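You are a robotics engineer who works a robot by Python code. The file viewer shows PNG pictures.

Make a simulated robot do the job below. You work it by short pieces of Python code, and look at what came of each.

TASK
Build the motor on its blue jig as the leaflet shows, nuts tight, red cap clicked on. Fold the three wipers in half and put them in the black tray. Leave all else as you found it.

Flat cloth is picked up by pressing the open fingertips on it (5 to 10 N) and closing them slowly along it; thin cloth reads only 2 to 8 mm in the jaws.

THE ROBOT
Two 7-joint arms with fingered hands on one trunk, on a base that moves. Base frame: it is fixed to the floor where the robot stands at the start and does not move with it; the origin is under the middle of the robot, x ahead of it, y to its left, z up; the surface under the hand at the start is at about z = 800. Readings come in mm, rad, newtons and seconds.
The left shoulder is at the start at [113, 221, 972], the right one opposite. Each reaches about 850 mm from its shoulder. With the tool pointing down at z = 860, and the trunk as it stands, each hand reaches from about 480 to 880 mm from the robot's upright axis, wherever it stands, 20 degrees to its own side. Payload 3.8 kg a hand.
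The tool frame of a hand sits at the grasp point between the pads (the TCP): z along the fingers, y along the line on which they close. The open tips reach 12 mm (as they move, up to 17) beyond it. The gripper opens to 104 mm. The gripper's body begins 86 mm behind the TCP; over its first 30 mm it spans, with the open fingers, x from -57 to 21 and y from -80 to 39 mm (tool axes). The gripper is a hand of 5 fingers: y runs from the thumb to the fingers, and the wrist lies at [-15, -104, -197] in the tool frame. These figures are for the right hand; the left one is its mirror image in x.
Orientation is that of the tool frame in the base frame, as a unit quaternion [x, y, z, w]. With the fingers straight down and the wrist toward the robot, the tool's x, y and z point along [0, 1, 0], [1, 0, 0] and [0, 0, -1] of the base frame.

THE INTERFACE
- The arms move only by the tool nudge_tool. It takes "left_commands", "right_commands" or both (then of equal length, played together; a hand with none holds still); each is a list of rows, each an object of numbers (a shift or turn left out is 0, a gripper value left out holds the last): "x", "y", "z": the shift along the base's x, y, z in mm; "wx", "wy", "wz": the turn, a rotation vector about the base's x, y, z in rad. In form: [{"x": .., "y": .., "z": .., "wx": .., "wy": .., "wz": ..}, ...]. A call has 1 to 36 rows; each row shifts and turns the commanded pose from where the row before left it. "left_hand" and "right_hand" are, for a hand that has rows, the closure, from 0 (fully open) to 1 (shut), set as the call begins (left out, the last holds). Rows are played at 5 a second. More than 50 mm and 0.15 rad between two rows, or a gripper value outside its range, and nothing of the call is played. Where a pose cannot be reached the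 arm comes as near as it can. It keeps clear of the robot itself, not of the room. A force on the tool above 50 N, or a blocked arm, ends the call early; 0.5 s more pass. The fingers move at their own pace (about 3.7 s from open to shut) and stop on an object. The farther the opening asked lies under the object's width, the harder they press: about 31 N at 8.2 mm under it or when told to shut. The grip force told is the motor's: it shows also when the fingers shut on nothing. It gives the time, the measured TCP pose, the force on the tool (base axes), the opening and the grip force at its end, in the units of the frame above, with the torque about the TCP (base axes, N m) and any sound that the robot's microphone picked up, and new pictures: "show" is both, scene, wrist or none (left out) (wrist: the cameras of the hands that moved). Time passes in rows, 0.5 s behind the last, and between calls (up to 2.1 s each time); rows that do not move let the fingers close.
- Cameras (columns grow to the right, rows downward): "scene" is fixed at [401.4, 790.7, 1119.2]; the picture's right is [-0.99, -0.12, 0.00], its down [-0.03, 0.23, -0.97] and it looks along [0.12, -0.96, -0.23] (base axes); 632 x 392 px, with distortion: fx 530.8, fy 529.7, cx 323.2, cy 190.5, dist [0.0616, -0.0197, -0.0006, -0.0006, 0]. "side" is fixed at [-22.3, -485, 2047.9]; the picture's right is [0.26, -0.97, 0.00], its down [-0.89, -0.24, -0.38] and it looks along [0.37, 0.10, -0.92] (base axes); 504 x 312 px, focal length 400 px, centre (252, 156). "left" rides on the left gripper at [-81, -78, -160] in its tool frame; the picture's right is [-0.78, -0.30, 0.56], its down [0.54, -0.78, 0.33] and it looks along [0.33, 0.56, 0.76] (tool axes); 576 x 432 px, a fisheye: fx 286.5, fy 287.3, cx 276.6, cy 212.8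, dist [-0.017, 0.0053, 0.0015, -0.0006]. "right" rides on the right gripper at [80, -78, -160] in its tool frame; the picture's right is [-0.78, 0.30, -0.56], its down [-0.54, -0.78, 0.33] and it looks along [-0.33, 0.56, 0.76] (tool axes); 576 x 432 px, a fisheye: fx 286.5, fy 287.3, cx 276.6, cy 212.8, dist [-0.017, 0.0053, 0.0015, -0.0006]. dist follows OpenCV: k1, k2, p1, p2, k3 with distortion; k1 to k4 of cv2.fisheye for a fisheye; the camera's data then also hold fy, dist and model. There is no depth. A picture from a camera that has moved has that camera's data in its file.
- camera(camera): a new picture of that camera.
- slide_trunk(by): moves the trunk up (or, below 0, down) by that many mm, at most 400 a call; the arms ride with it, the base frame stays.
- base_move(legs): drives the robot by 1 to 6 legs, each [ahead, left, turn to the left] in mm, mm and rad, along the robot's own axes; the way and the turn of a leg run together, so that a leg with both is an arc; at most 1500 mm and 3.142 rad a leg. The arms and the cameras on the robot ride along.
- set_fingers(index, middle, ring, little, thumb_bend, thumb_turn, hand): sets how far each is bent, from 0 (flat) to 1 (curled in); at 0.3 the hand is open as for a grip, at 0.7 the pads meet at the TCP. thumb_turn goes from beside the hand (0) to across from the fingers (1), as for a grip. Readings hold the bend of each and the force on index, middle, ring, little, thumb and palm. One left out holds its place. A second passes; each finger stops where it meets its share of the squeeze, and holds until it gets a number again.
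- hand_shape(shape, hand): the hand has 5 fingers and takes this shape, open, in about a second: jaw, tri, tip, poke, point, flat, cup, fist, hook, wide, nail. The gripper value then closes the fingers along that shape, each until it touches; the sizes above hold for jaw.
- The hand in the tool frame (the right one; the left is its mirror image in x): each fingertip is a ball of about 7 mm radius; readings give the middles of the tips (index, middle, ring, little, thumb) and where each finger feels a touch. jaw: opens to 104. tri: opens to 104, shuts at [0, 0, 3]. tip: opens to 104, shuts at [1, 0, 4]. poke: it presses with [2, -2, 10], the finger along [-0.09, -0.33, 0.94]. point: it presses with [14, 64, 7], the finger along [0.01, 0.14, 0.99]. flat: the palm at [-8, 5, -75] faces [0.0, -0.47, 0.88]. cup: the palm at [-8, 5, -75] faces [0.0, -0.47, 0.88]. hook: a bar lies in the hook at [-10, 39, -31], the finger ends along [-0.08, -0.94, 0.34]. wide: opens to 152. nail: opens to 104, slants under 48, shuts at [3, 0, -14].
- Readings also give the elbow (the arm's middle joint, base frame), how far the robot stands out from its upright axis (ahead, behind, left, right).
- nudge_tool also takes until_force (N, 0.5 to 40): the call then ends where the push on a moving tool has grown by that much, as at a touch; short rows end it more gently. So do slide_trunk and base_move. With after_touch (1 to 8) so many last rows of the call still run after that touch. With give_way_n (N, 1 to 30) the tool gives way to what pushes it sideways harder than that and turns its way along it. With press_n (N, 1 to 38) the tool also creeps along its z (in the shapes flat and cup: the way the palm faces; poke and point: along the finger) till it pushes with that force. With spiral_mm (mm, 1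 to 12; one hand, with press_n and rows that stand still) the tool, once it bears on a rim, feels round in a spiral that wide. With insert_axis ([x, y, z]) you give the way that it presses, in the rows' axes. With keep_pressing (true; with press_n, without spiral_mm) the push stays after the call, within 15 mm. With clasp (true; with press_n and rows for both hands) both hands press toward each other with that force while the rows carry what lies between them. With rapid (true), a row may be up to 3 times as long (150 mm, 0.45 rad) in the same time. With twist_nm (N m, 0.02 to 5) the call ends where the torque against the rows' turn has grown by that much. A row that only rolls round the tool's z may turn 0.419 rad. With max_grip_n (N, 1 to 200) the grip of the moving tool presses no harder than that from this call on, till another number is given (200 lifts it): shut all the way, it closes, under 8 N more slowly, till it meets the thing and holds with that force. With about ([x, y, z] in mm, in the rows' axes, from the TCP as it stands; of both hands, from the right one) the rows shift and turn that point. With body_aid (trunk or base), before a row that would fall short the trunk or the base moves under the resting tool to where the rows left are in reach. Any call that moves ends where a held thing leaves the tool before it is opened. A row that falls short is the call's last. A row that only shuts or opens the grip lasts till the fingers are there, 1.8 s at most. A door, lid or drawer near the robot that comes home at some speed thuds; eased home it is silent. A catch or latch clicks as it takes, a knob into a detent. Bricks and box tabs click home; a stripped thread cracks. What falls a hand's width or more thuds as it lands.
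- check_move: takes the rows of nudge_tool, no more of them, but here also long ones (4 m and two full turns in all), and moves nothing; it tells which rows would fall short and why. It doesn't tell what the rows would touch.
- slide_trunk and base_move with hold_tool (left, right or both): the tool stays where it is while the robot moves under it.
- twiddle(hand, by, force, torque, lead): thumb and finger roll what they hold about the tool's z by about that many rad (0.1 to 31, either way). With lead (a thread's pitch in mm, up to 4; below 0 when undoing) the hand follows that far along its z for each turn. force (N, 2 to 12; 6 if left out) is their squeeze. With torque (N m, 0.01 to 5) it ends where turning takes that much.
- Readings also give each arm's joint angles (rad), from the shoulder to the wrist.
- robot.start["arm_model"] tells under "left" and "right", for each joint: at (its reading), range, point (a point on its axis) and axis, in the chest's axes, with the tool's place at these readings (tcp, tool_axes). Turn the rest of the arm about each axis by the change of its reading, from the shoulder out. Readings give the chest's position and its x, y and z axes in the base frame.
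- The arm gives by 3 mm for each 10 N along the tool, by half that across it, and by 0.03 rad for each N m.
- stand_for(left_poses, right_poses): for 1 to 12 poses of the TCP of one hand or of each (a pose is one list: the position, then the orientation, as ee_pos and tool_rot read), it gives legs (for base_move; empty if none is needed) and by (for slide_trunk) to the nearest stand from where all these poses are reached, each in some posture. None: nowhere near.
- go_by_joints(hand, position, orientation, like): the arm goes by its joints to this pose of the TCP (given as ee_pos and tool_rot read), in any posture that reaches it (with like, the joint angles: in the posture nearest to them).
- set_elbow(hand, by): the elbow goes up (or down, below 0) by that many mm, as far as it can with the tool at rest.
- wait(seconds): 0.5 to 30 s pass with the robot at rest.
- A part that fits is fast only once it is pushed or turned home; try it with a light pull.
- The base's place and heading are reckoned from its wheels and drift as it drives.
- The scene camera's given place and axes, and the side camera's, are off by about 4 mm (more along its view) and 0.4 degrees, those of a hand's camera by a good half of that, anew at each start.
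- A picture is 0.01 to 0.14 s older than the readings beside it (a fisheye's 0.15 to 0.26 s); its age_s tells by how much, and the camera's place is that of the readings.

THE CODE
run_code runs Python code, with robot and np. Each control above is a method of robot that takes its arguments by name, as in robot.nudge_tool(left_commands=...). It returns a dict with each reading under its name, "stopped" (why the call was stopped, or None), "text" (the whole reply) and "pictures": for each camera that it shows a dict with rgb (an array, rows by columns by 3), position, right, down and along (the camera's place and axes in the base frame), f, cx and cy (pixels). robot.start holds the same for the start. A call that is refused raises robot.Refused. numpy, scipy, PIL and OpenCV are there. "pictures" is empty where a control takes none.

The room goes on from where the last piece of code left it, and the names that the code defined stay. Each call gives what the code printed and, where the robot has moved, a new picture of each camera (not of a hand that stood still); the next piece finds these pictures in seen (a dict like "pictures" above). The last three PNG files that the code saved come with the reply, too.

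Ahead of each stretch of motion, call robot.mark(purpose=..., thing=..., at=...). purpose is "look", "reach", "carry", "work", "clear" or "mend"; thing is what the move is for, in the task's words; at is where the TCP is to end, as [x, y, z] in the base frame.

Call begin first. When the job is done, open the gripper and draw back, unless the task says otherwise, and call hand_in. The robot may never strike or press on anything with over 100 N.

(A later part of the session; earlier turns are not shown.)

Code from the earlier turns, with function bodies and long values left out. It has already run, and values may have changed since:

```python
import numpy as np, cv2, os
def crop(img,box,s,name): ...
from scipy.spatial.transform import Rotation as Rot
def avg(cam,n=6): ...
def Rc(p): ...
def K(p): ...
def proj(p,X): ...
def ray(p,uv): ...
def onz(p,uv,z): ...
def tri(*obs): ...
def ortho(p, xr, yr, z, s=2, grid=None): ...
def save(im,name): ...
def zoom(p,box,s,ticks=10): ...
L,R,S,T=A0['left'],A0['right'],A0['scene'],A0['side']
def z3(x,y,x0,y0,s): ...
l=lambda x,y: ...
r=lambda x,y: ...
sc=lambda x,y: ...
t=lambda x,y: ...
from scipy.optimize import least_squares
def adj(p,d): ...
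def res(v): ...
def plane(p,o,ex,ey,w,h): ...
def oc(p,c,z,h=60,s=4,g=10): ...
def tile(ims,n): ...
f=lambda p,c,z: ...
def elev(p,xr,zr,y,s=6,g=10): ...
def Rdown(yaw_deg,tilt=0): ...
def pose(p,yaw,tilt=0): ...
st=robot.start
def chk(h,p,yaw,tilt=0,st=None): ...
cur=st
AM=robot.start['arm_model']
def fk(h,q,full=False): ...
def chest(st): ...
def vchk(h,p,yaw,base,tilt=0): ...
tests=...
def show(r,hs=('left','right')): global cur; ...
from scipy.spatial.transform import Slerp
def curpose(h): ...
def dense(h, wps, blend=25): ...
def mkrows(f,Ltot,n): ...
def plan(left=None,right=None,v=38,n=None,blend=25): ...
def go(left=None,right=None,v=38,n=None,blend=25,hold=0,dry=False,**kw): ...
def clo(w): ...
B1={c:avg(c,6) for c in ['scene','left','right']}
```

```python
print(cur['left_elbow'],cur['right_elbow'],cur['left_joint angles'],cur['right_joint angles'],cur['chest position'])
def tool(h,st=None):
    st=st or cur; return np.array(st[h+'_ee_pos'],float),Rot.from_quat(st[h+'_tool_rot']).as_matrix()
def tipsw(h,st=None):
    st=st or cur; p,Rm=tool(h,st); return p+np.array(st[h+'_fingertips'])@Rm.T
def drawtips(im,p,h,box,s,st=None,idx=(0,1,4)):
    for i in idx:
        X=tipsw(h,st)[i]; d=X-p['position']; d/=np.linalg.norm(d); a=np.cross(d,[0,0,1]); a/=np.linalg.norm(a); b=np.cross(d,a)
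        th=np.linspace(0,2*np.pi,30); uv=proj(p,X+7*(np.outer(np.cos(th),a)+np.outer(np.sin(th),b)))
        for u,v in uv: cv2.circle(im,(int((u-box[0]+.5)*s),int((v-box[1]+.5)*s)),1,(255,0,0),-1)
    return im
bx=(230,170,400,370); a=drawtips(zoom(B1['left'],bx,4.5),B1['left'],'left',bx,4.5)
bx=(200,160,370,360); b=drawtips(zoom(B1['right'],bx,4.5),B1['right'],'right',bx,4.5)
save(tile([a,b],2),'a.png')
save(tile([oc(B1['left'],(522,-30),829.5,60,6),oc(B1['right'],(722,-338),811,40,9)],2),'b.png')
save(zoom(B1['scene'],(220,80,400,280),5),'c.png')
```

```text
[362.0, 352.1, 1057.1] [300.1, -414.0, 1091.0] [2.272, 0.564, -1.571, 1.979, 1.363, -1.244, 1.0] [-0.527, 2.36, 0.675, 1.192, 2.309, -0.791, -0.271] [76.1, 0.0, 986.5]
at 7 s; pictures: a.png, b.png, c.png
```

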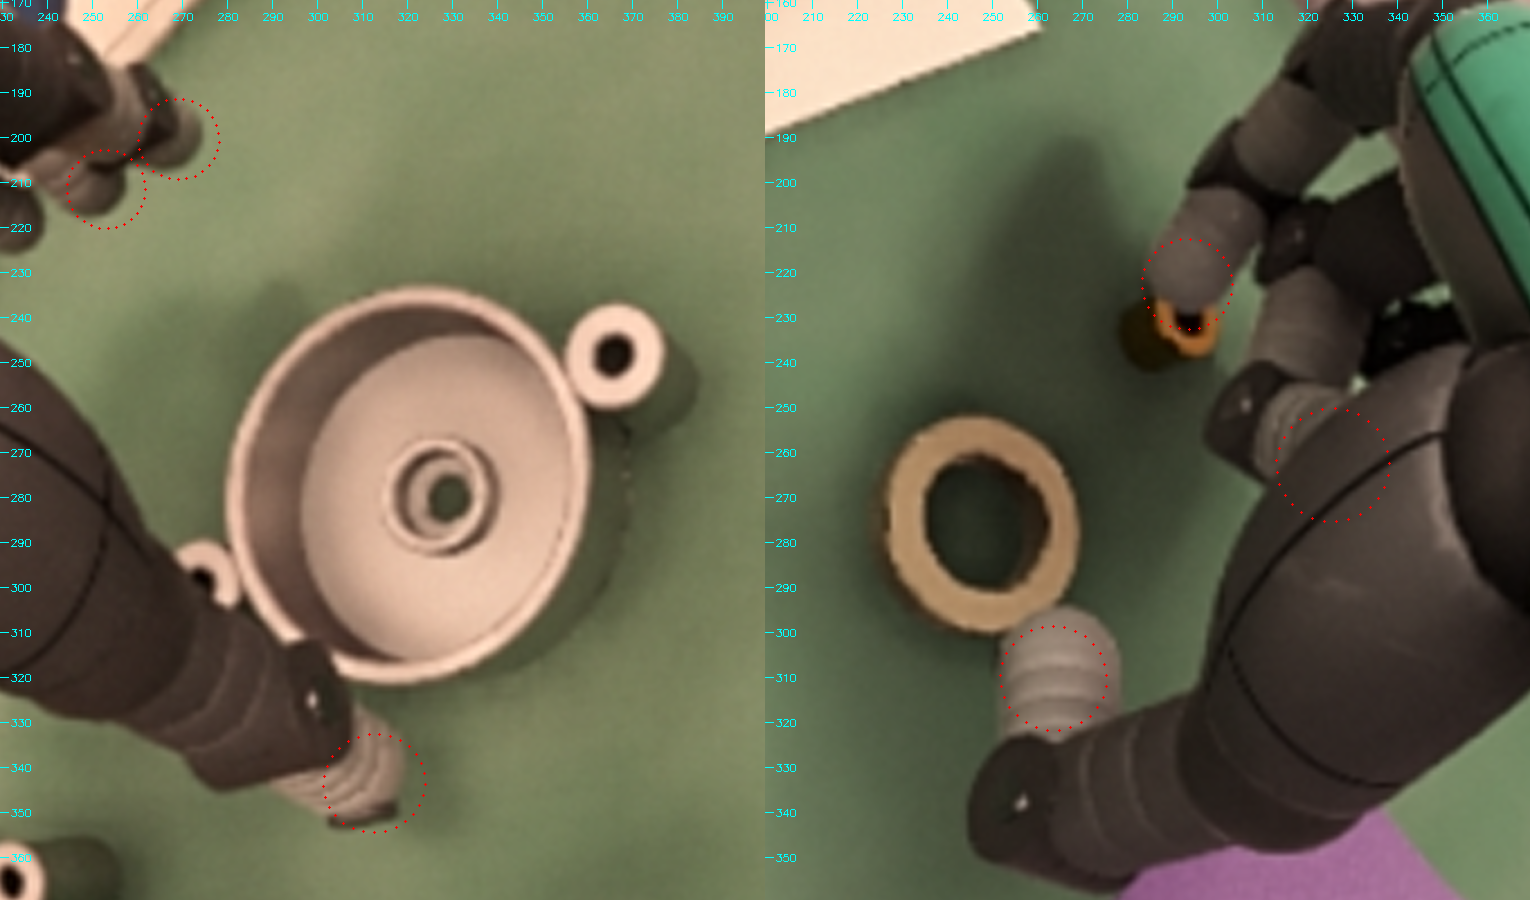

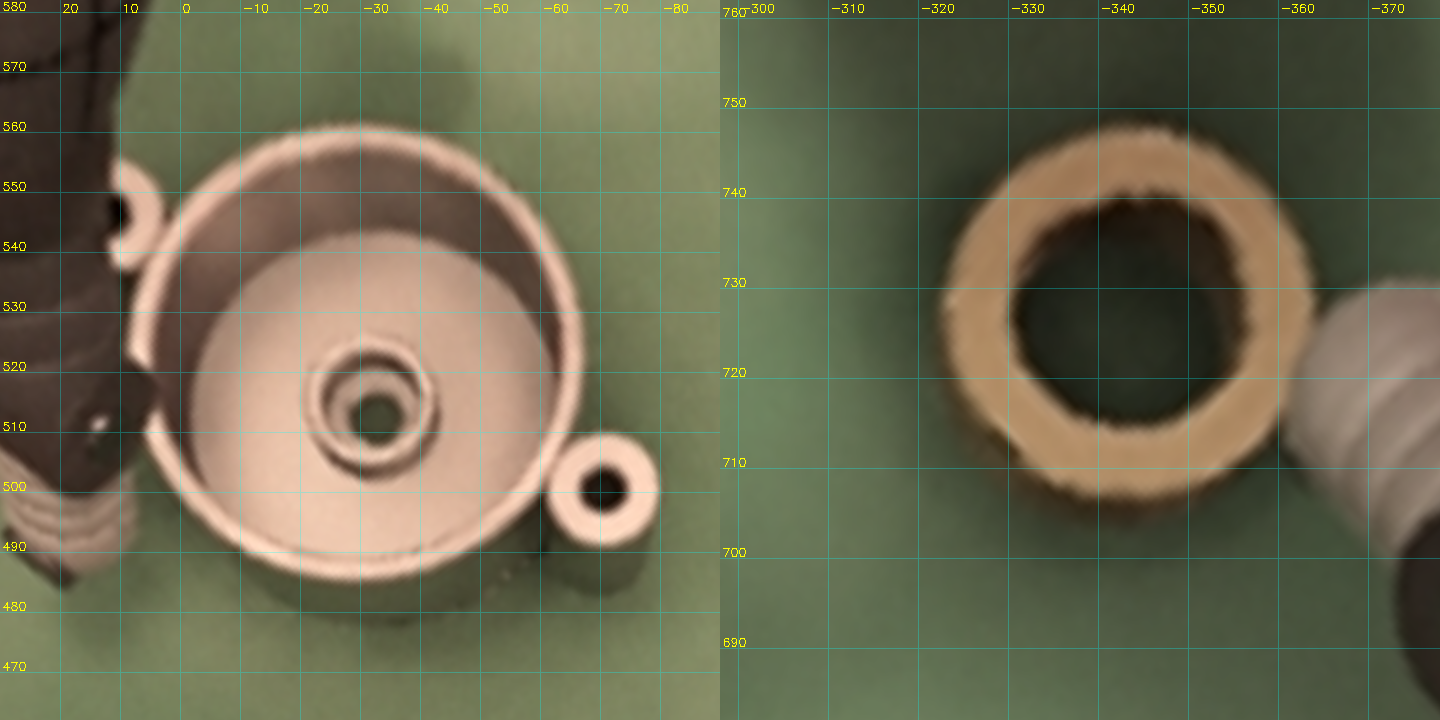

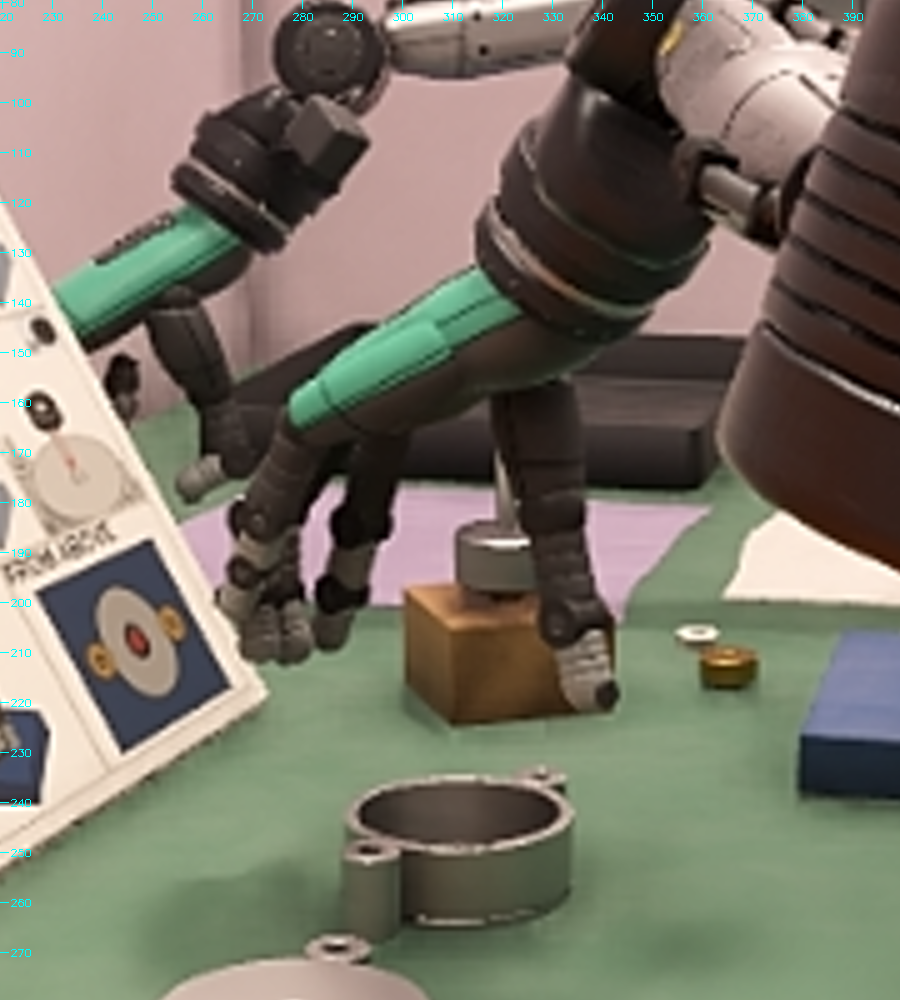

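```python
from scipy.ndimage import map_coordinates, gaussian_filter1d
def gray(p,ch=None):
    a=p['rgb'].astype(float)
    return a.mean(2) if ch is None else a@np.array(ch,float)
def cfit(p,c,r,z,pol=-1,w=2.5,arc=(0,360),ch=None,it=3,fixr=False,n=90,ming=3):
    # pol -1: bright inside; +1: dark inside. arc in degrees about base z from +x
    G=gray(p,ch); c=np.array(c[:2],float); th=np.radians(np.linspace(arc[0],arc[1],n,endpoint=False))
    for k in range(it):
        ww=w if k==0 else min(w,max(1.2,w*0.6)); ds=np.linspace(-ww,ww,41); pts=[];gs=[]
        for a in th:
            e=np.array([np.cos(a),np.sin(a)]); X=np.c_[c+np.outer(r+ds,e),np.full(41,z)]; uv=proj(p,X)
            v=map_coordinates(G,[uv[:,1],uv[:,0]],order=3,prefilter=False,mode='nearest'); g=pol*np.gradient(v,ds)
            i=g.argmax()
            if 0<i<40 and g[i]>ming:
                o=0.5*(g[i-1]-g[i+1])/(g[i-1]-2*g[i]+g[i+1]); pts.append(c+(r+ds[i]+o*(ds[1]-ds[0]))*e); gs.append(g[i])
        pts=np.array(pts)
        if len(pts)<6: return None
        so=least_squares(lambda v:np.linalg.norm(pts-v[:2],axis=1)-(r if fixr else v[2]),np.r_[c,r],loss='cauchy',f_scale=0.15)
        c=so.x[:2]; r=r if fixr else so.x[2]
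    e=np.linalg.norm(pts-c,axis=1)-r; ok=abs(e)<0.45
    return dict(c=np.r_[c,z],r=r,rms=e[ok].std(),n=int(ok.sum()),uv=proj(p,np.c_[pts[ok],np.full(ok.sum(),z)]),p=p,px=proj(p,np.r_[c,z])[0])
def pr(name,f): print(name,None if f is None else (f['c'].round(2),'r %.2f rms %.2f n %d'%(f['r'],f['rms'],f['n']))); return f
def cjoint(fs,r=None):
    D=[(f['p']['position'],np.array([ray(f['p'],u) for u in f['uv']])) for f in fs]
    def rs(v): return np.concatenate([np.linalg.norm((o+d*((v[2]-o[2])/d[:,2])[:,None])[:,:2]-v[:2],axis=1)-(r or v[3]) for o,d in D])
    so=least_squares(rs,np.r_[fs[0]['c'],fs[0]['r']],loss='soft_l1',f_scale=0.2)
    return so.x.round(2),rs(so.x).std().round(2)
f1=pr('bell A',cfit(L,(524,-30),38,829.5,-1,3)); f2=pr('bell B',cfit(B1['left'],(523.3,-29.2),38,829.5,-1,2))
print(cjoint([f1,f2]))
pr('inner',cfit(B1['left'],f2['c'],34.6,829.5,1,1.5))
e1=pr('earB A',cfit(L,(501,-72),4,829.5,1,2.5)); e2=pr('earB B',cfit(B1['left'],(500.5,-70.5),4,829.5,1,2)); print(cjoint([e1,e2]))
pr('earB out',cfit(B1['left'],(500.5,-70.5),9.4,829.5,-1,1.5))
pr('earA A',cfit(L,(546,11),4,829.5,1,2.5))
g1=pr('ring A',cfit(R,(727,-343),20.4,811,-1,4)); g2=pr('ring B',cfit(B1['right'],(727.4,-343.4),20.4,811,-1,2)); print(cjoint([g1,g2]))
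pr('ring in',cfit(B1['right'],(727.4,-343.4),12.8,811,1,2))
bx=(240,180,285,225); a=drawtips(zoom(B1['left'],bx,14,5),B1['left'],'left',bx,14)
bx=(290,315,335,360); b=drawtips(zoom(B1['left'],bx,14,5),B1['left'],'left',bx,14)
bx=(265,170,310,215); c=drawtips(zoom(R,bx,14,5),R,'right',bx,14,robot.start)
bx=(215,320,260,365); d=drawtips(zoom(R,bx,14,5),R,'right',bx,14,robot.start)
save(tile([a,b,c,d],2),'a.png')
```

```text
bell A (array([520.7 , -27.53, 829.5 ]), 'r 37.75 rms 0.18 n 86')
bell B (array([523.21, -29.3 , 829.5 ]), 'r 37.74 rms 0.15 n 78')
(array([519.35, -28.24, 833.86,  37.37]), np.float64(1.28))
inner (array([522.68, -29.59, 829.5 ]), 'r 34.49 rms 0.20 n 85')
earB A (array([497.93, -68.78, 829.5 ]), 'r 3.49 rms 0.09 n 90')
earB B (array([500.36, -70.66, 829.5 ]), 'r 3.88 rms 0.09 n 90')
(array([497.73, -70.1 , 835.02,   3.88]), np.float64(1.2))
earB out (array([500.4, -70.6, 829.5]), 'r 9.14 rms 0.14 n 81')
earA A (array([543.43,  13.6 , 829.5 ]), 'r 3.31 rms 0.14 n 90')
ring A (array([ 730.19, -342.51,  811.  ]), 'r 20.40 rms 0.19 n 69')
ring B (array([ 727.17, -343.56,  811.  ]), 'r 20.31 rms 0.18 n 75')
(array([ 724.21, -342.3 ,  817.11,   19.83]), np.float64(0.44))
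ring in (array([ 727.59, -343.67,  811.  ]), 'r 13.24 rms 0.20 n 70')
at 7 s; pictures: a.png
```

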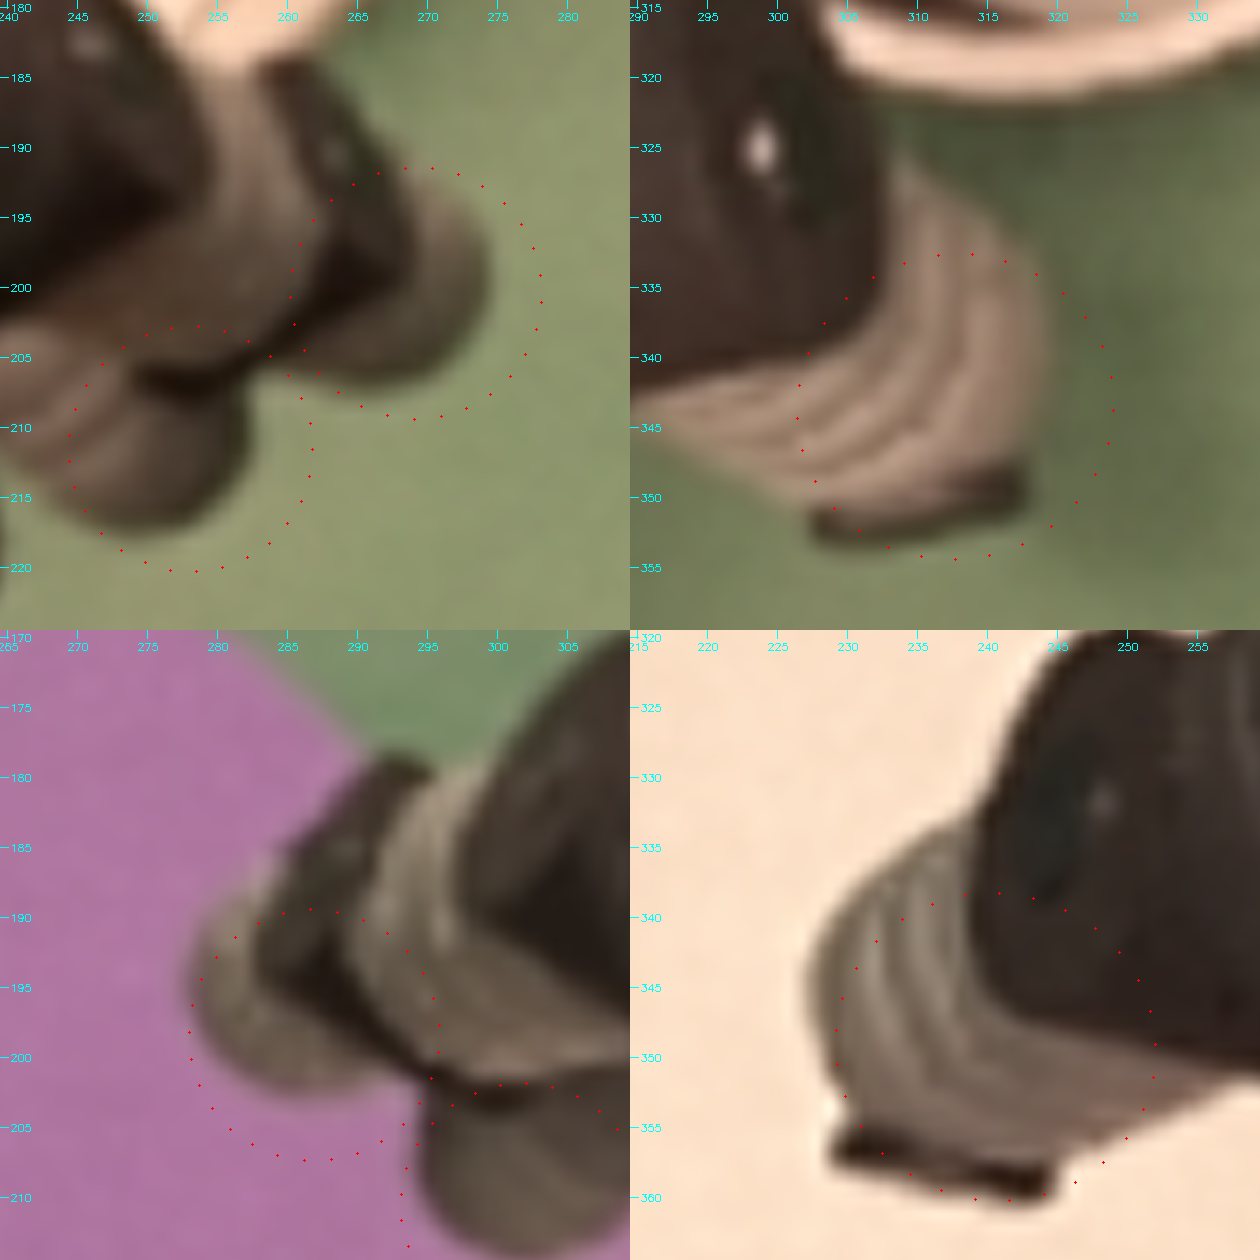

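```python
MO={'left':np.array([2.5,1.6]),'right':np.array([-0.1,2.8])}
def fx(p,h):
    q=dict(p); q['position']=p['position']+MO[h][0]*p['right']+MO[h][1]*p['down']; return q
def cam(h,n=6):
    p=avg(h,n); 
    if h in MO:
        p=fx(p,h); p['tool']=tool(h)
    return p
La,Lb,Ra,Rb=fx(L,'left'),fx(B1['left'],'left'),fx(R,'right'),fx(B1['right'],'right')
f1=pr('bell A',cfit(La,(519,-30),37.75,829.5,-1,4)); f2=pr('bell B',cfit(Lb,(520,-29.2),37.75,829.5,-1,4)); print(cjoint([f1,f2]))
e1=pr('earB A',cfit(La,(496,-71),3.8,829.5,1,3)); e2=pr('earB B',cfit(Lb,(497,-70.5),3.8,829.5,1,3)); print(cjoint([e1,e2]))
g1=pr('ring A',cfit(Ra,(727,-344),20.4,811,-1,4)); g2=pr('ring B',cfit(Rb,(725,-345),20.4,811,-1,4)); print(cjoint([g1,g2]))
# table height seen by each hand: flat corners
print(tri((La,l(674,303)),(Lb,(349,89.5))),tri((Ra,r(416,378)),(Rb,(71,246))))
```

```text
bell A (array([517.9 , -28.67, 829.5 ]), 'r 37.54 rms 0.18 n 87')
bell B (array([519.99, -29.6 , 829.5 ]), 'r 37.40 rms 0.15 n 78')
(array([516.33, -29.26, 834.3 ,  37.01]), np.float64(0.93))
earB A (array([495.27, -69.68, 829.5 ]), 'r 3.47 rms 0.09 n 90')
earB B (array([497.34, -70.59, 829.5 ]), 'r 3.85 rms 0.09 n 90')
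(array([491.78, -69.67, 842.4 ,   3.62]), np.float64(0.79))
ring A (array([ 727.05, -343.95,  811.  ]), 'r 20.36 rms 0.19 n 69')
ring B (array([ 725.08, -345.38,  811.  ]), 'r 20.21 rms 0.17 n 75')
(array([ 722.62, -344.1 ,  815.76,   19.93]), np.float64(0.27))
(array([ 626.4, -226.9,  801.6]), [[-0.3, 0.0], [0.4, -0.2]]) (array([ 630.5, -238.1,  809.1]), [[0.3, 0.2], [-0.7, -0.9]])
at 7 s; pictures: none, as the robot has not moved
```

```python
def still(h,n,**kw): return show(robot.nudge_tool(**{h+'_commands':[{'x':0}]*n},**kw),[h])
def tcpfor(c,yaw,off,z):
    Rm=Rdown(yaw).as_matrix(); p=np.array([c[0],c[1],0.])-Rm@np.array([off[0],off[1],0.]); p[2]=z; return p
pl=tcpfor((519.5,-29.6),-28.6,(2,-0.5),825); prr=tcpfor((724.6,-345),20,(0.6,-1),813)
robot.mark(purpose='reach',thing='lower bell and felt ring of the motor',at=pl.tolist())
go(left=[((pl[0],pl[1],860),-28.6),(pl,None)],right=[((prr[0],prr[1],835),20),(prr,None)],v=18,blend=12)
B2={c:cam(c,6) for c in ['left','right']}
pr('bell',cfit(B2['left'],(520,-29.6),37.5,829.5,-1,3)); pr('earB',cfit(B2['left'],(497.3,-70.6),3.9,829.5,1,3))
pr('ring',cfit(B2['right'],(725,-345.3),20.2,811,-1,3))
save(tile([zoom(B2['left'],(220,160,390,370),4),zoom(B2['right'],(200,160,370,370),4)],2),'a.png')
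```

```text
t 8.0 stopped: None
left [518.2 -31.8 825.3] yaw -28.5 z [-0.001  0.002 -1.   ] F [-0.2, 0.1, 0.1] M [0.0, -0.02, 0.0] w 97.4 g 0.1 [0.0, 0.0, 0.0, 0.0, 0.1, 0.0]
right [ 726.1 -345.5  813.3] yaw 20.0 z [-0.002  0.001 -1.   ] F [-0.4, -0.3, 0.0] M [0.04, -0.05, 0.0] w 50.8 g 0.2 [0.0, 0.1, 0.1, 0.0, 0.0, 0.0]
  | left joints allow a turn about the tool's z of: [3.491, -2.618]
  | right joints allow a turn about the tool's z of: [1.571, -0.698]
bell (array([520.04, -30.5 , 829.5 ]), 'r 37.33 rms 0.20 n 41')
earB (array([497.54, -71.49, 829.5 ]), 'r 3.91 rms 0.19 n 90')
ring (array([ 725.39, -345.35,  811.  ]), 'r 20.53 rms 0.13 n 87')
at 8 s; pictures: scene, right, left, side, a.png
```

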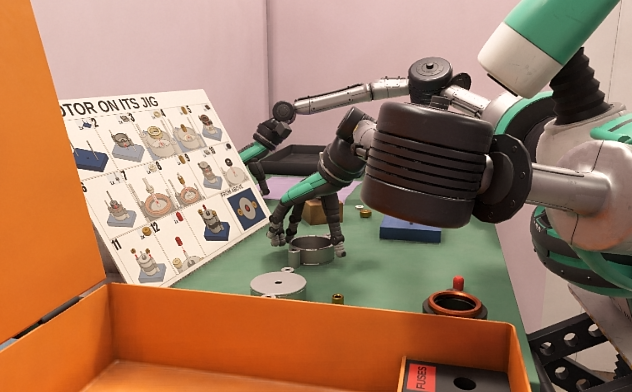

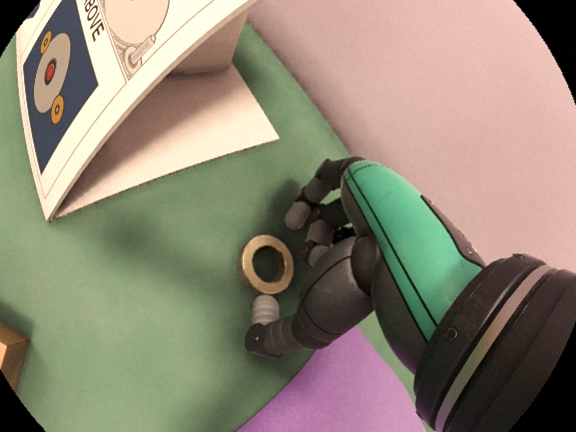

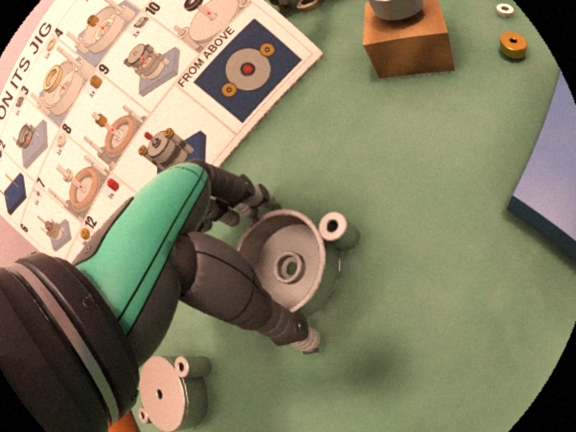

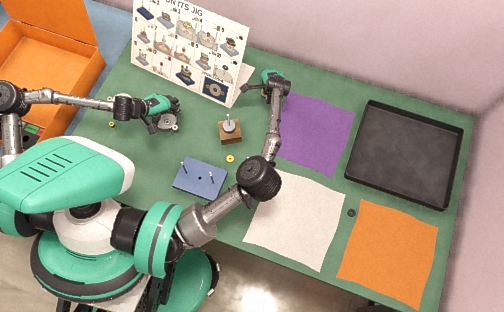

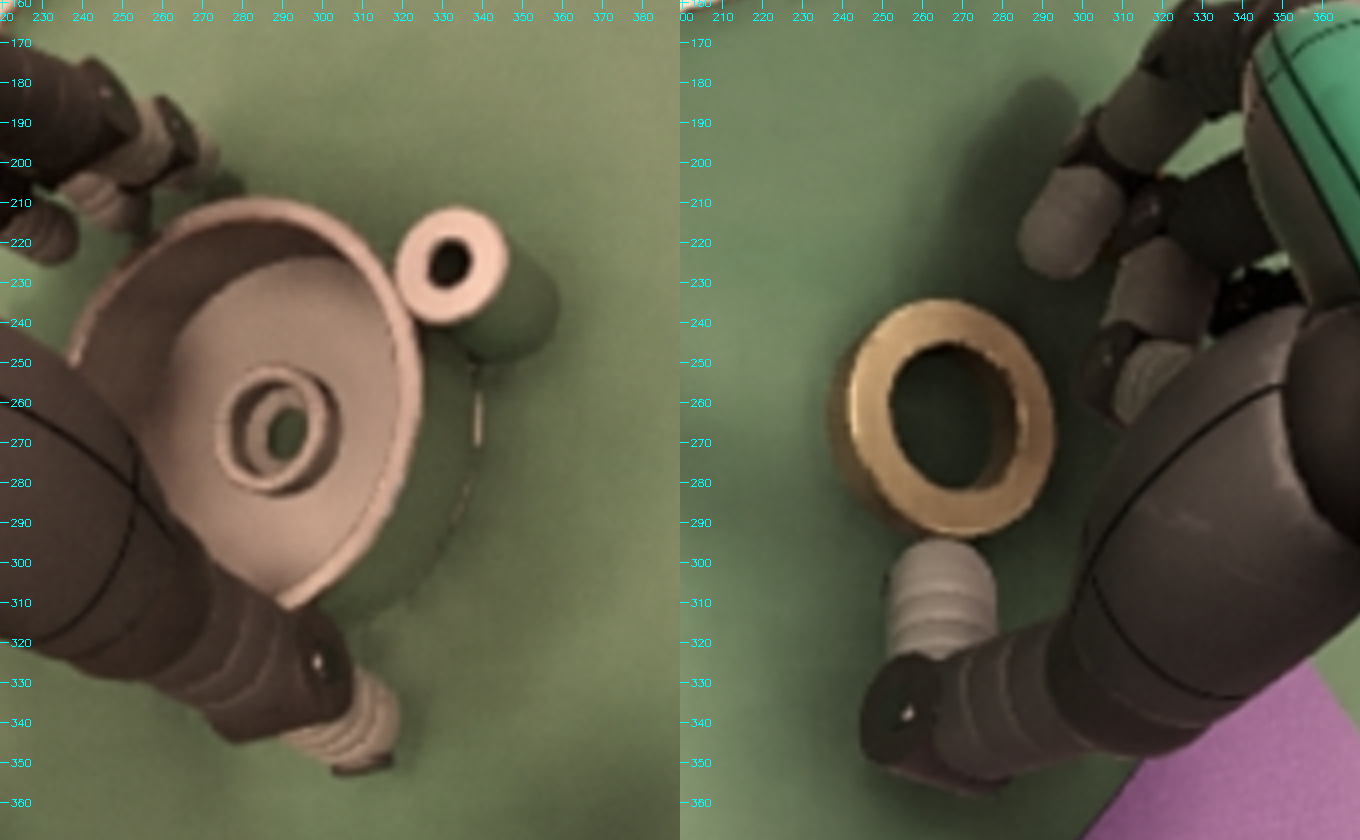

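```python
robot.mark(purpose='reach',thing='lower bell of the motor',at=cur['left_ee_pos'])
still('left',6,left_hand=clo(68),max_grip_n=16)
print(cur['left_fingertips'])
robot.mark(purpose='reach',thing='ring of the motor',at=[726,-345.5,802])
still('right',6,press_n=3)
```

```text
t 10.2 stopped: None
left [518.5 -31.9 825.3] yaw -28.5 z [-0.001  0.002 -1.   ] F [0.3, -0.5, -0.1] M [0.03, 0.0, 0.01] w 70.2 g 8.2 [4.4, 3.3, 0.1, 0.1, 7.5, 0.0]
  | left_mean force: [-0.01, -0.09, 0.02]
  | left_touch: [[-5.4, 38.5, 3.8], [9.5, 37.5, 3.9], -, -, [-0.1, -35.9, 2.3]]
  | right_mean force: [-0.23, -0.09, 0.13]
  | left joints allow a turn about the tool's z of: [3.491, -2.618]
[[-5.8, 42.9, 4.1], [11.3, 42.8, 4.4], [26.9, 37.5, -0.2], [42.2, 39.6, -12.3], [-0.1, -42.0, 3.3]]
t 11.6 stopped: None
right [ 726.2 -345.3  806. ] yaw 20.0 z [-0.002  0.001 -1.   ] F [-0.1, 0.4, 0.1] M [-0.05, -0.02, -0.02] w 50.8 g 0.0 [0.0, 0.0, 0.0, 0.1, 0.0, 0.1]
  | left_mean force: [0.05, -0.08, 0.03]
  | left_touch: [[-5.2, 38.5, 4.1], [9.9, 38.0, 3.9], -, -, [1.3, -37.0, 3.6]]
  | right_mean force: [-0.01, 0.15, 0.02]
  | right joints allow a turn about the tool's z of: [1.571, -0.698]
at 12 s; pictures: scene, right, left, side
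```

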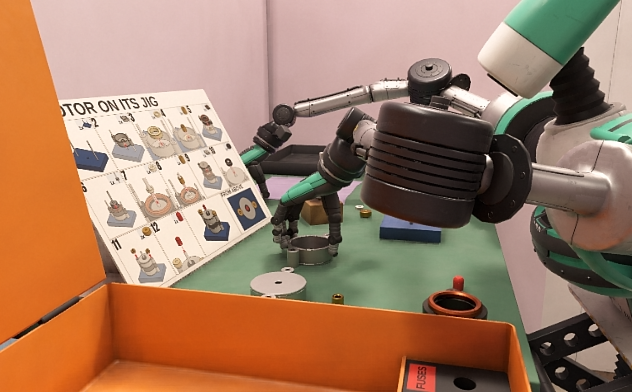

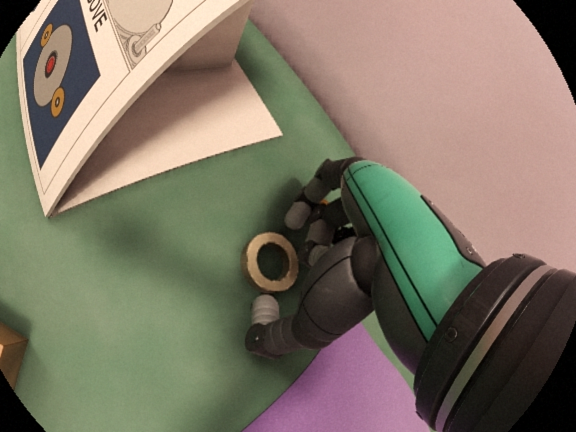

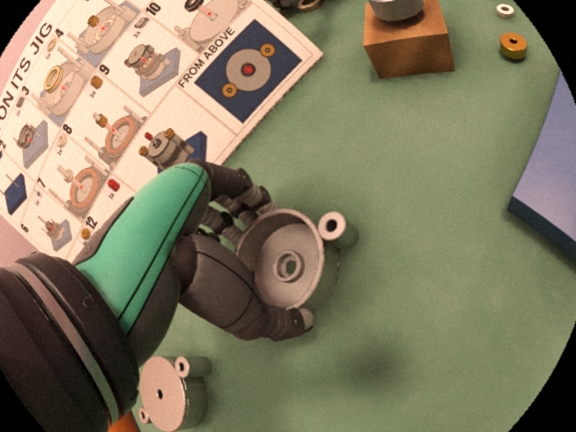

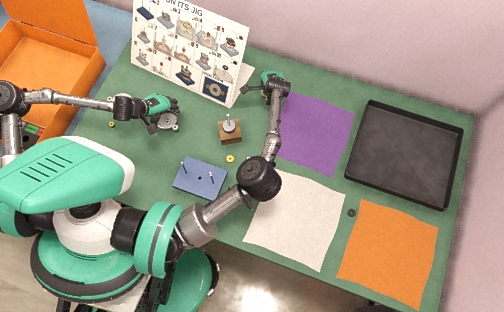

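```python
still('right',6,press_n=3)
print(cur['right_fingertips'])
```

```text
t 13.3 stopped: None
right [ 726.3 -345.2  799.7] yaw 20.0 z [-0.002  0.001 -1.   ] F [-0.4, 0.1, 1.7] M [-0.07, 0.03, -0.03] w 50.8 g 0.1 [0.4, 0.0, 0.0, 0.0, 0.9, 0.0]
  | left_mean force: [-0.02, 0.06, 0.02]
  | left_touch: [[-4.2, 37.2, 3.5], [9.8, 38.0, 4.1], -, -, [0.6, -36.8, 3.3]]
  | right_mean force: [-0.05, 0.15, 0.49]
  | right_touch: [[4.4, 29.7, -3.8], -, -, -, [-2.9, -28.9, -4.4]]
  | right joints allow a turn about the tool's z of: [1.571, -0.698]
[[0.5, 31.7, -12.2], [-8.3, -4.0, -46.9], [-25.0, -7.7, -56.4], [-36.2, -8.1, -61.4], [-0.2, -34.5, -12.3]]
at 13 s; pictures: scene, right, side
```

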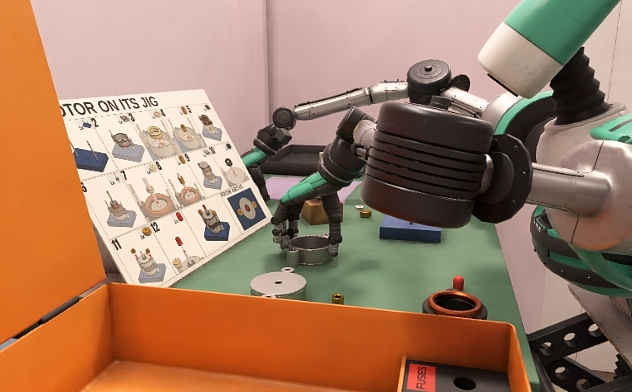

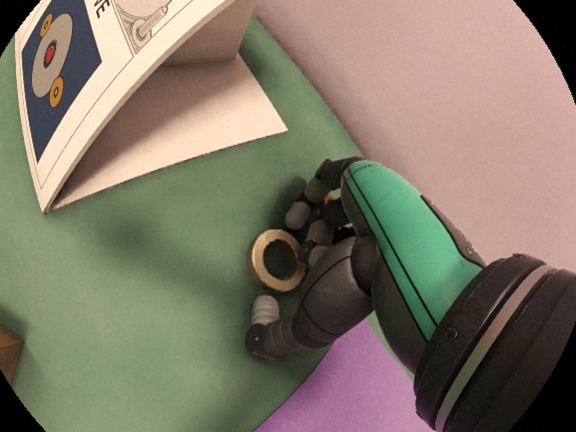

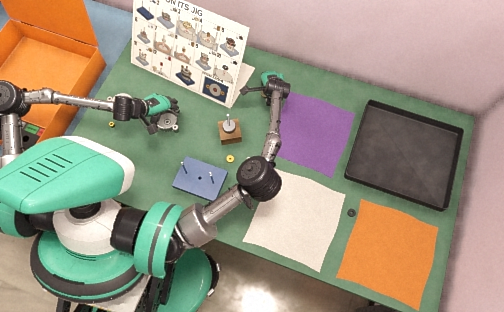

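```python
def intool(h,X,st=None):
    p,Rm=tool(h,st); return ((np.array(X)-p)@Rm).round(2)
c=cam('right'); f=pr('ring',cfit(c,(725,-345.3),20.4,810,-1,3)); print(intool('right',f['c']))
still('right',6,right_hand=1,max_grip_n=5,press_n=3)
print(cur['right_fingertips'])
c=cam('right'); f=pr('ring',cfit(c,(725,-345.3),20.4,810,-1,3)); print(intool('right',f['c']))
cl=cam('left'); f=pr('bell',cfit(cl,(520,-30.5),37.4,830.5,-1,3)); print(intool('left',f['c']))
f=pr('earB',cfit(cl,(497.3,-71),3.9,830.5,1,3));print(intool('left',f['c']))
save(tile([zoom(cl,(220,160,390,370),4),zoom(c,(200,160,370,370),4)],2),'a.png')
```

```text
ring (array([ 726.1 , -345.25,  810.  ]), 'r 20.64 rms 0.16 n 69')
[  0.04  -0.22 -10.3 ]
t 16.4 stopped: None
right [ 726.1 -345.7  796.1] yaw 20.0 z [ 0.001  0.002 -1.   ] F [0.7, -0.1, 2.7] M [-0.03, -0.08, -0.05] w 30.5 g 4.7 [4.9, 0.0, 0.0, 0.1, 4.0, 0.0]
  | left_mean force: [0.05, -0.09, 0.03]
  | left_touch: [[-5.4, 37.7, 4.0], [10.0, 37.1, 4.0], -, -, [-1.0, -36.6, 3.1]]
  | right_mean force: [0.4, -0.02, 3.01]
  | right_touch: [[1.6, 16.6, -12.7], -, -, -, [2.7, -17.6, -14.6]]
  | right joints allow a turn about the tool's z of: [1.571, -0.698]
[[2.1, 21.4, -13.7], [-8.6, -3.5, -56.7], [-24.2, -4.0, -64.1], [-36.6, -6.2, -68.4], [2.1, -23.1, -16.2]]
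ring (array([ 725.93, -345.48,  810.  ]), 'r 19.34 rms 0.26 n 24')
[  0.28  -0.06 -13.9 ]
bell (array([519.97, -31.26, 830.5 ]), 'r 37.03 rms 0.22 n 44')
[ 1.33  1.3  -5.1 ]
earB (array([498.18, -72.43, 830.5 ]), 'r 3.65 rms 0.16 n 81')
[-45.24   1.79  -5.23]
at 16 s; pictures: scene, right, side, a.png
```

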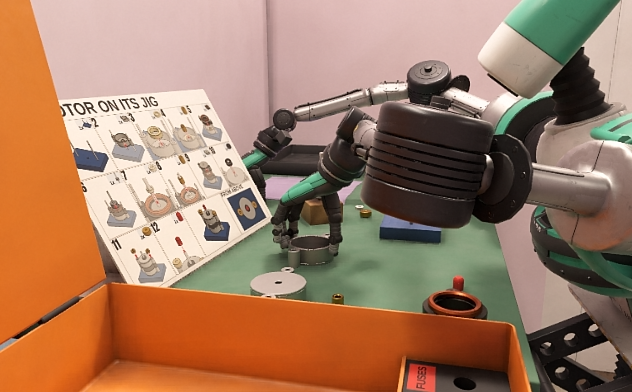

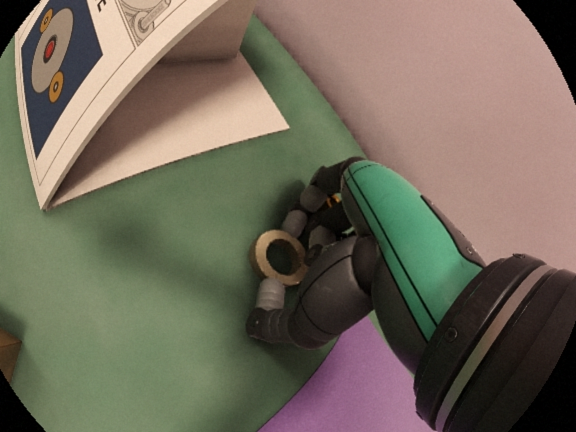

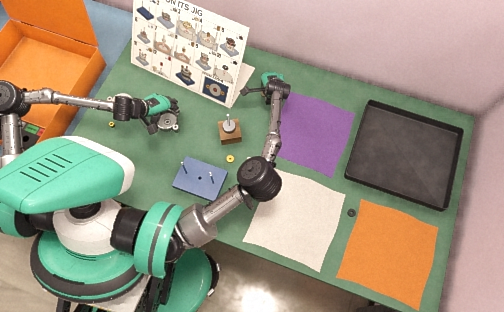

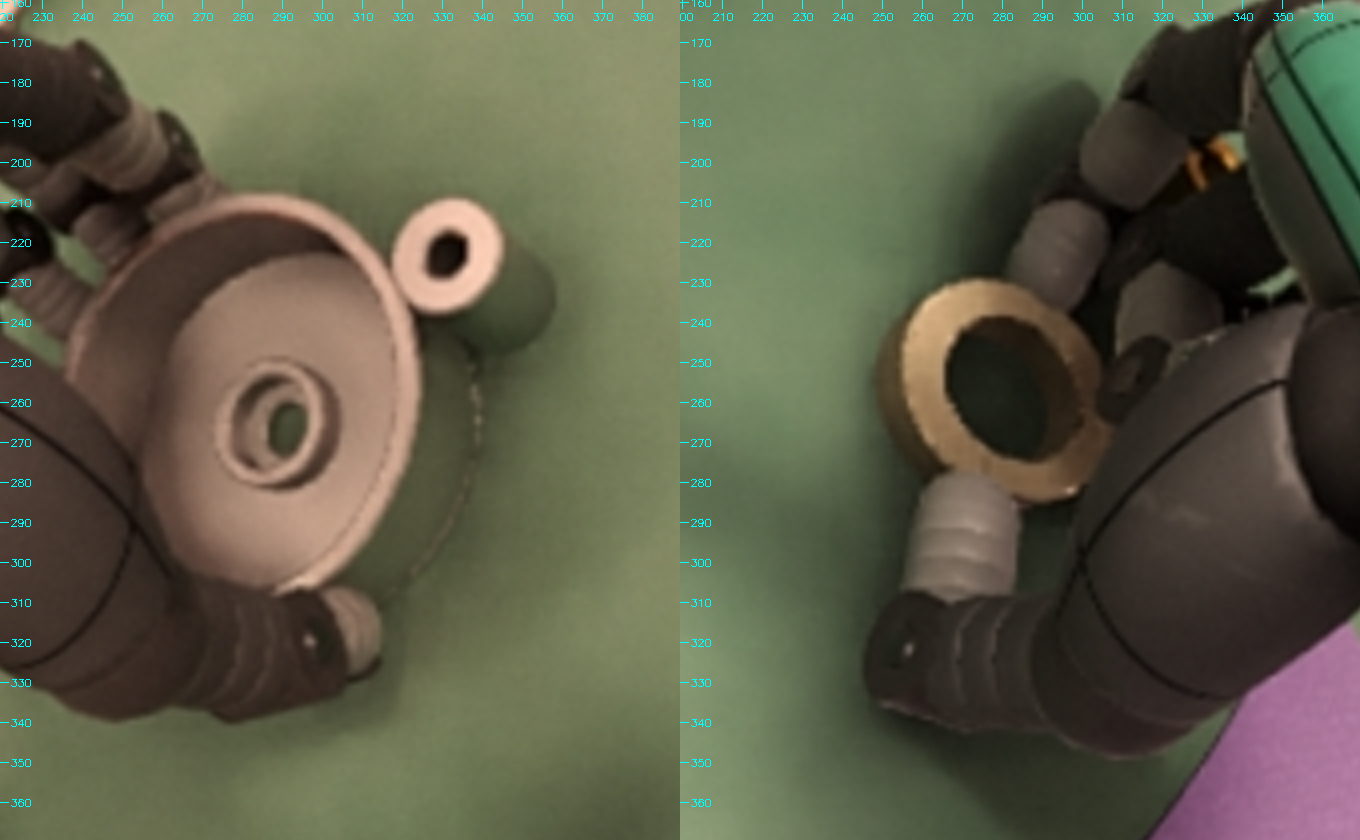

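```python
robot.mark(purpose='carry',thing='lower bell and ring of the motor',at=[518.5,-32,880])
show(robot.nudge_tool(left_commands=[{'z':z} for z in(4,8,8,12,14,10)],right_commands=[{'z':z} for z in(4,8,8,12,14,10)]))
print(cur['right_fingertips'],cur['left_fingertips'])
c=cam('right',8); cl=cam('left',8)
pR,_=tool('right')
save(tile([zoom(c,(235,195,325,325),7),oc(c,pR,pR[2]+13,35,12,10)],2),'a.png')
```

```text
t 18.1 stopped: None
left [518.5 -32.1 881. ] yaw -28.7 z [-0.001  0.002 -1.   ] F [0.1, 0.2, -0.8] M [-0.03, 0.01, 0.0] w 69.5 g 6.0 [3.2, 2.6, 0.0, 0.0, 5.7, 0.0]
right [ 725.8 -345.6  851.2] yaw 20.0 z [-0.002  0.001 -1.   ] F [0.0, 0.2, -0.3] M [-0.02, -0.02, -0.02] w 30.0 g 4.8 [4.0, 0.1, 0.0, 0.0, 3.9, 0.1]
  | left_touch: [[-4.3, 38.0, 3.6], [9.7, 37.2, 3.9], -, -, [0.6, -37.3, 2.7]]
  | right_touch: [[1.0, 16.2, -13.2], -, -, -, [2.8, -17.3, -15.0]]
  | left joints allow a turn about the tool's z of: [2.967, -2.618]
  | right joints allow a turn about the tool's z of: [1.571, -0.698]
[[1.7, 21.0, -14.5], [-8.6, -3.5, -56.7], [-24.2, -4.0, -64.1], [-36.6, -6.2, -68.4], [2.1, -23.1, -16.2]] [[-5.8, 42.9, 4.1], [9.7, 43.3, 4.0], [26.9, 37.5, -0.2], [42.2, 39.6, -12.3], [-0.1, -41.7, 3.1]]
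at 18 s; pictures: scene, right, left, side, a.png
```

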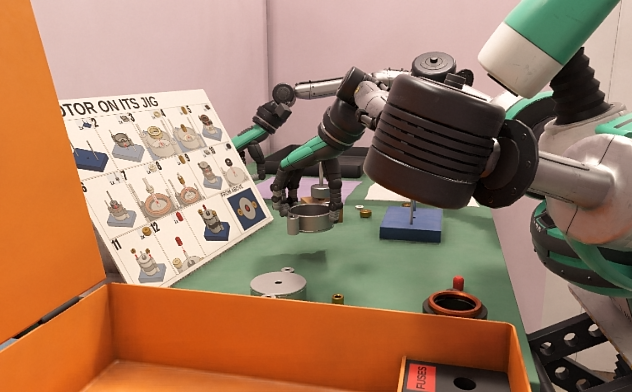

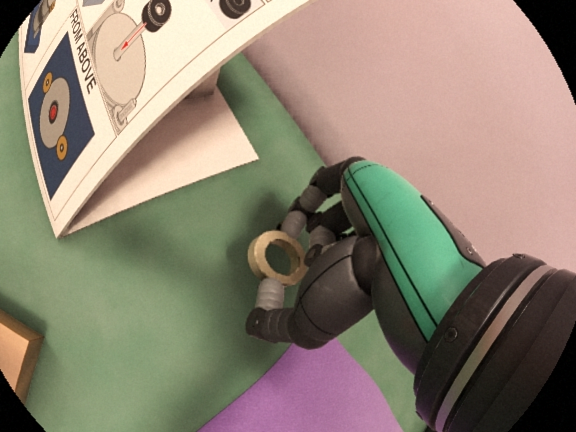

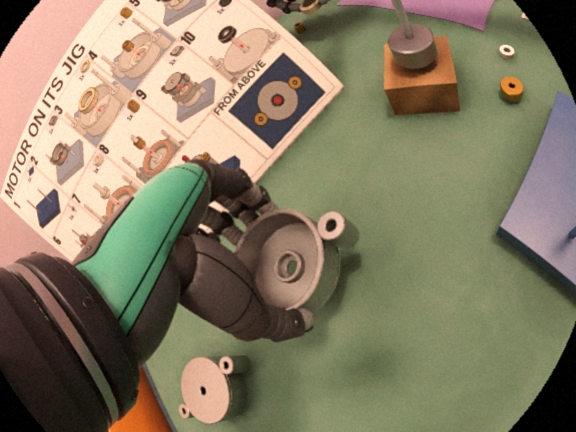

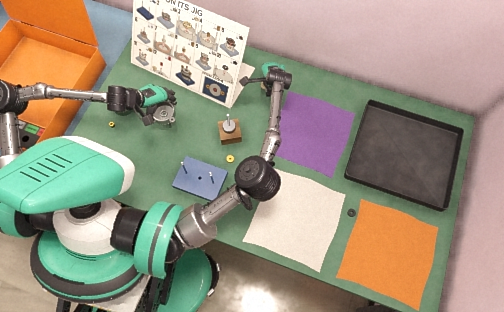

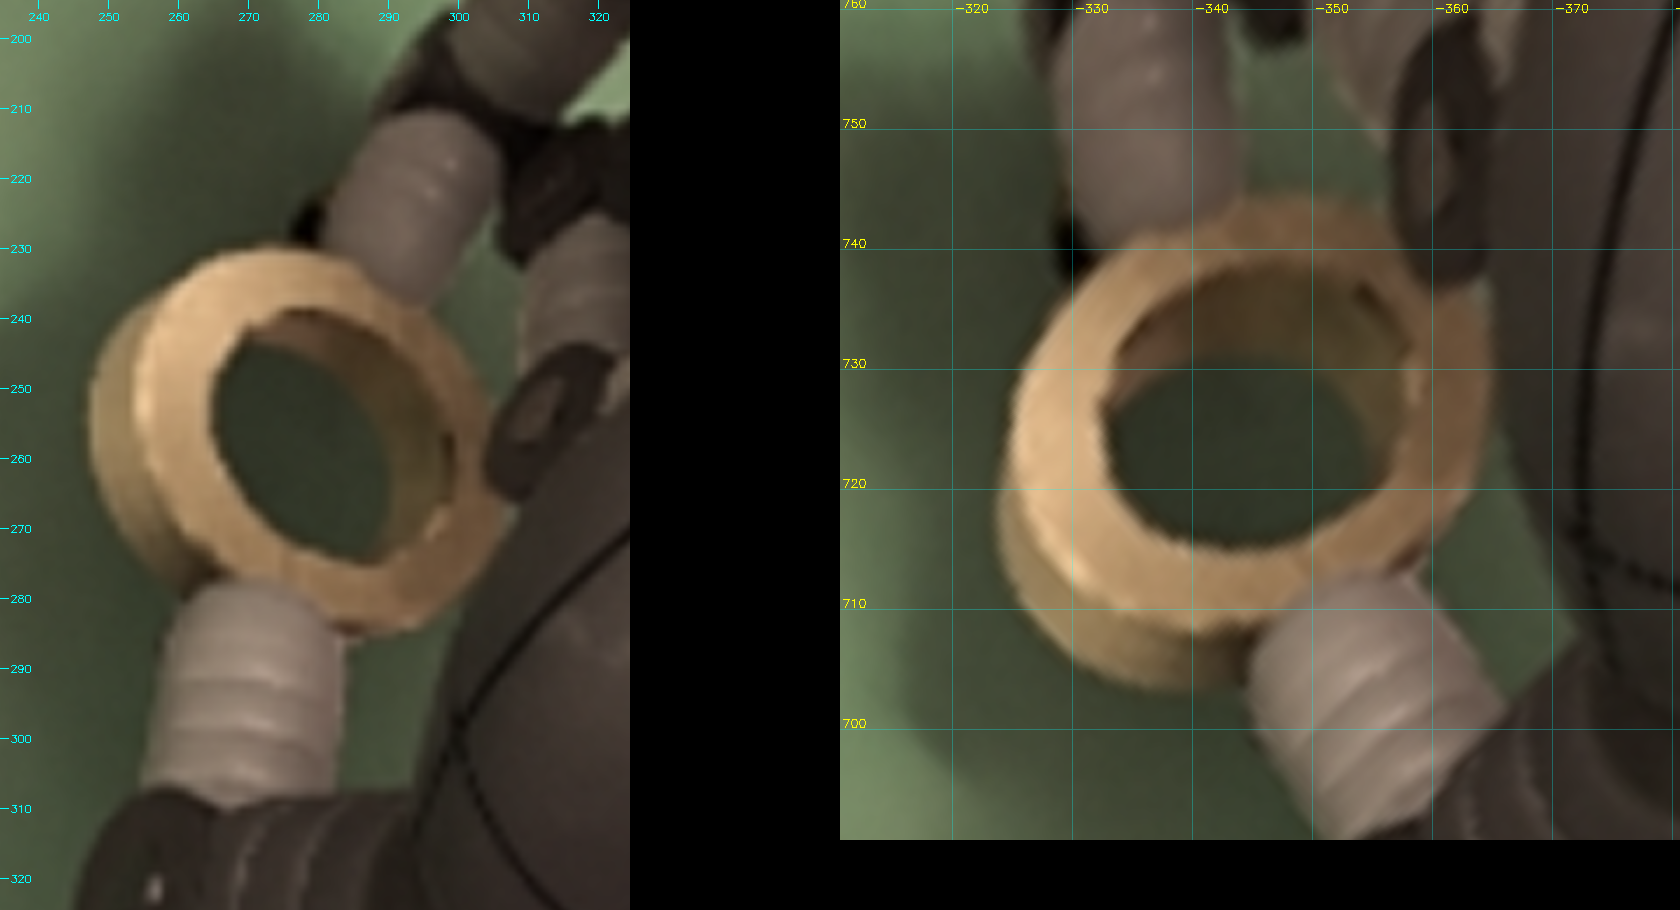

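```python
def circ3(v,r,th):
    Rm=Rot.from_rotvec([v[3],v[4],0]).as_matrix()
    return v[:3]+r*(np.outer(np.cos(th),Rm[:,0])+np.outer(np.sin(th),Rm[:,1]))
def pts_dist(p,v,r,uv,dz=0):
    Rm=Rot.from_rotvec([v[3],v[4],0]).as_matrix(); n=Rm[:,2]; c0=v[:3]+dz*n
    D=np.array([ray(p,u) for u in uv]); tt=((c0-p['position'])@n)/(D@n); X=p['position']+D*tt[:,None]
    return np.linalg.norm(X-c0,axis=1)-r
zz=lambda x,y:(x/7+235-.5,y/7+195-.5)
outer=[zz(*q) for q in[(270,248),(220,258),(175,288),(143,335),(133,390),(142,450),(175,520),(380,634),(420,627),(460,600),(490,555),(465,365),(435,322),(330,259)]]
inner=[zz(*q) for q in[(300,309),(260,320),(225,360),(212,410),(228,470),(270,525),(320,555),(365,564),(410,550),(445,510),(457,460),(440,400),(400,350),(350,318)]]
bot=[zz(*q) for q in[(88,420),(97,365),(125,318),(100,480),(135,540),(180,582)]]
ibot=[zz(*q) for q in[(260,338),(310,355),(360,400),(390,460),(388,520)]]
def rs(v): return np.r_[pts_dist(c,v,20.4,outer),pts_dist(c,v,13.1,inner),pts_dist(c,v,20.4,bot,-v[5]),pts_dist(c,v,13.1,ibot,-v[5])]
so=least_squares(rs,np.r_[pR+[0,0,13],0,0,6]); print(so.x.round(3),rs(so.x).round(1)); print(intool('right',so.x[:3]))
n=Rot.from_rotvec([so.x[3],so.x[4],0]).apply([0,0,1]); print('normal in tool',n@tool('right')[1])
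save(zoom(cl,(270,0,370,50),12),'a.png')
```

```text
[ 7.29908e+02 -3.46032e+02  8.59638e+02 -1.59000e-01  1.18000e-01
  8.29000e+00] [-0.8 -0.7 -0.4  0.2  0.4  0.5  0.4 -0.2 -0.1 -0.3 -0.5 -0.6 -0.3 -1.1
 -0.2 -0.5 -0.8 -0.3 -0.1  0.   0.1  0.3  0.3  0.6  1.3  1.3  0.7  0.3
  1.   1.   0.9  0.5 -0.5 -1.7  0.7  0.4 -0.2 -0.5 -1.1]
[-1.79  3.7  -8.45]
normal in tool [ 0.10990522  0.16253995 -0.98056188]
at 18 s; pictures: a.png
```

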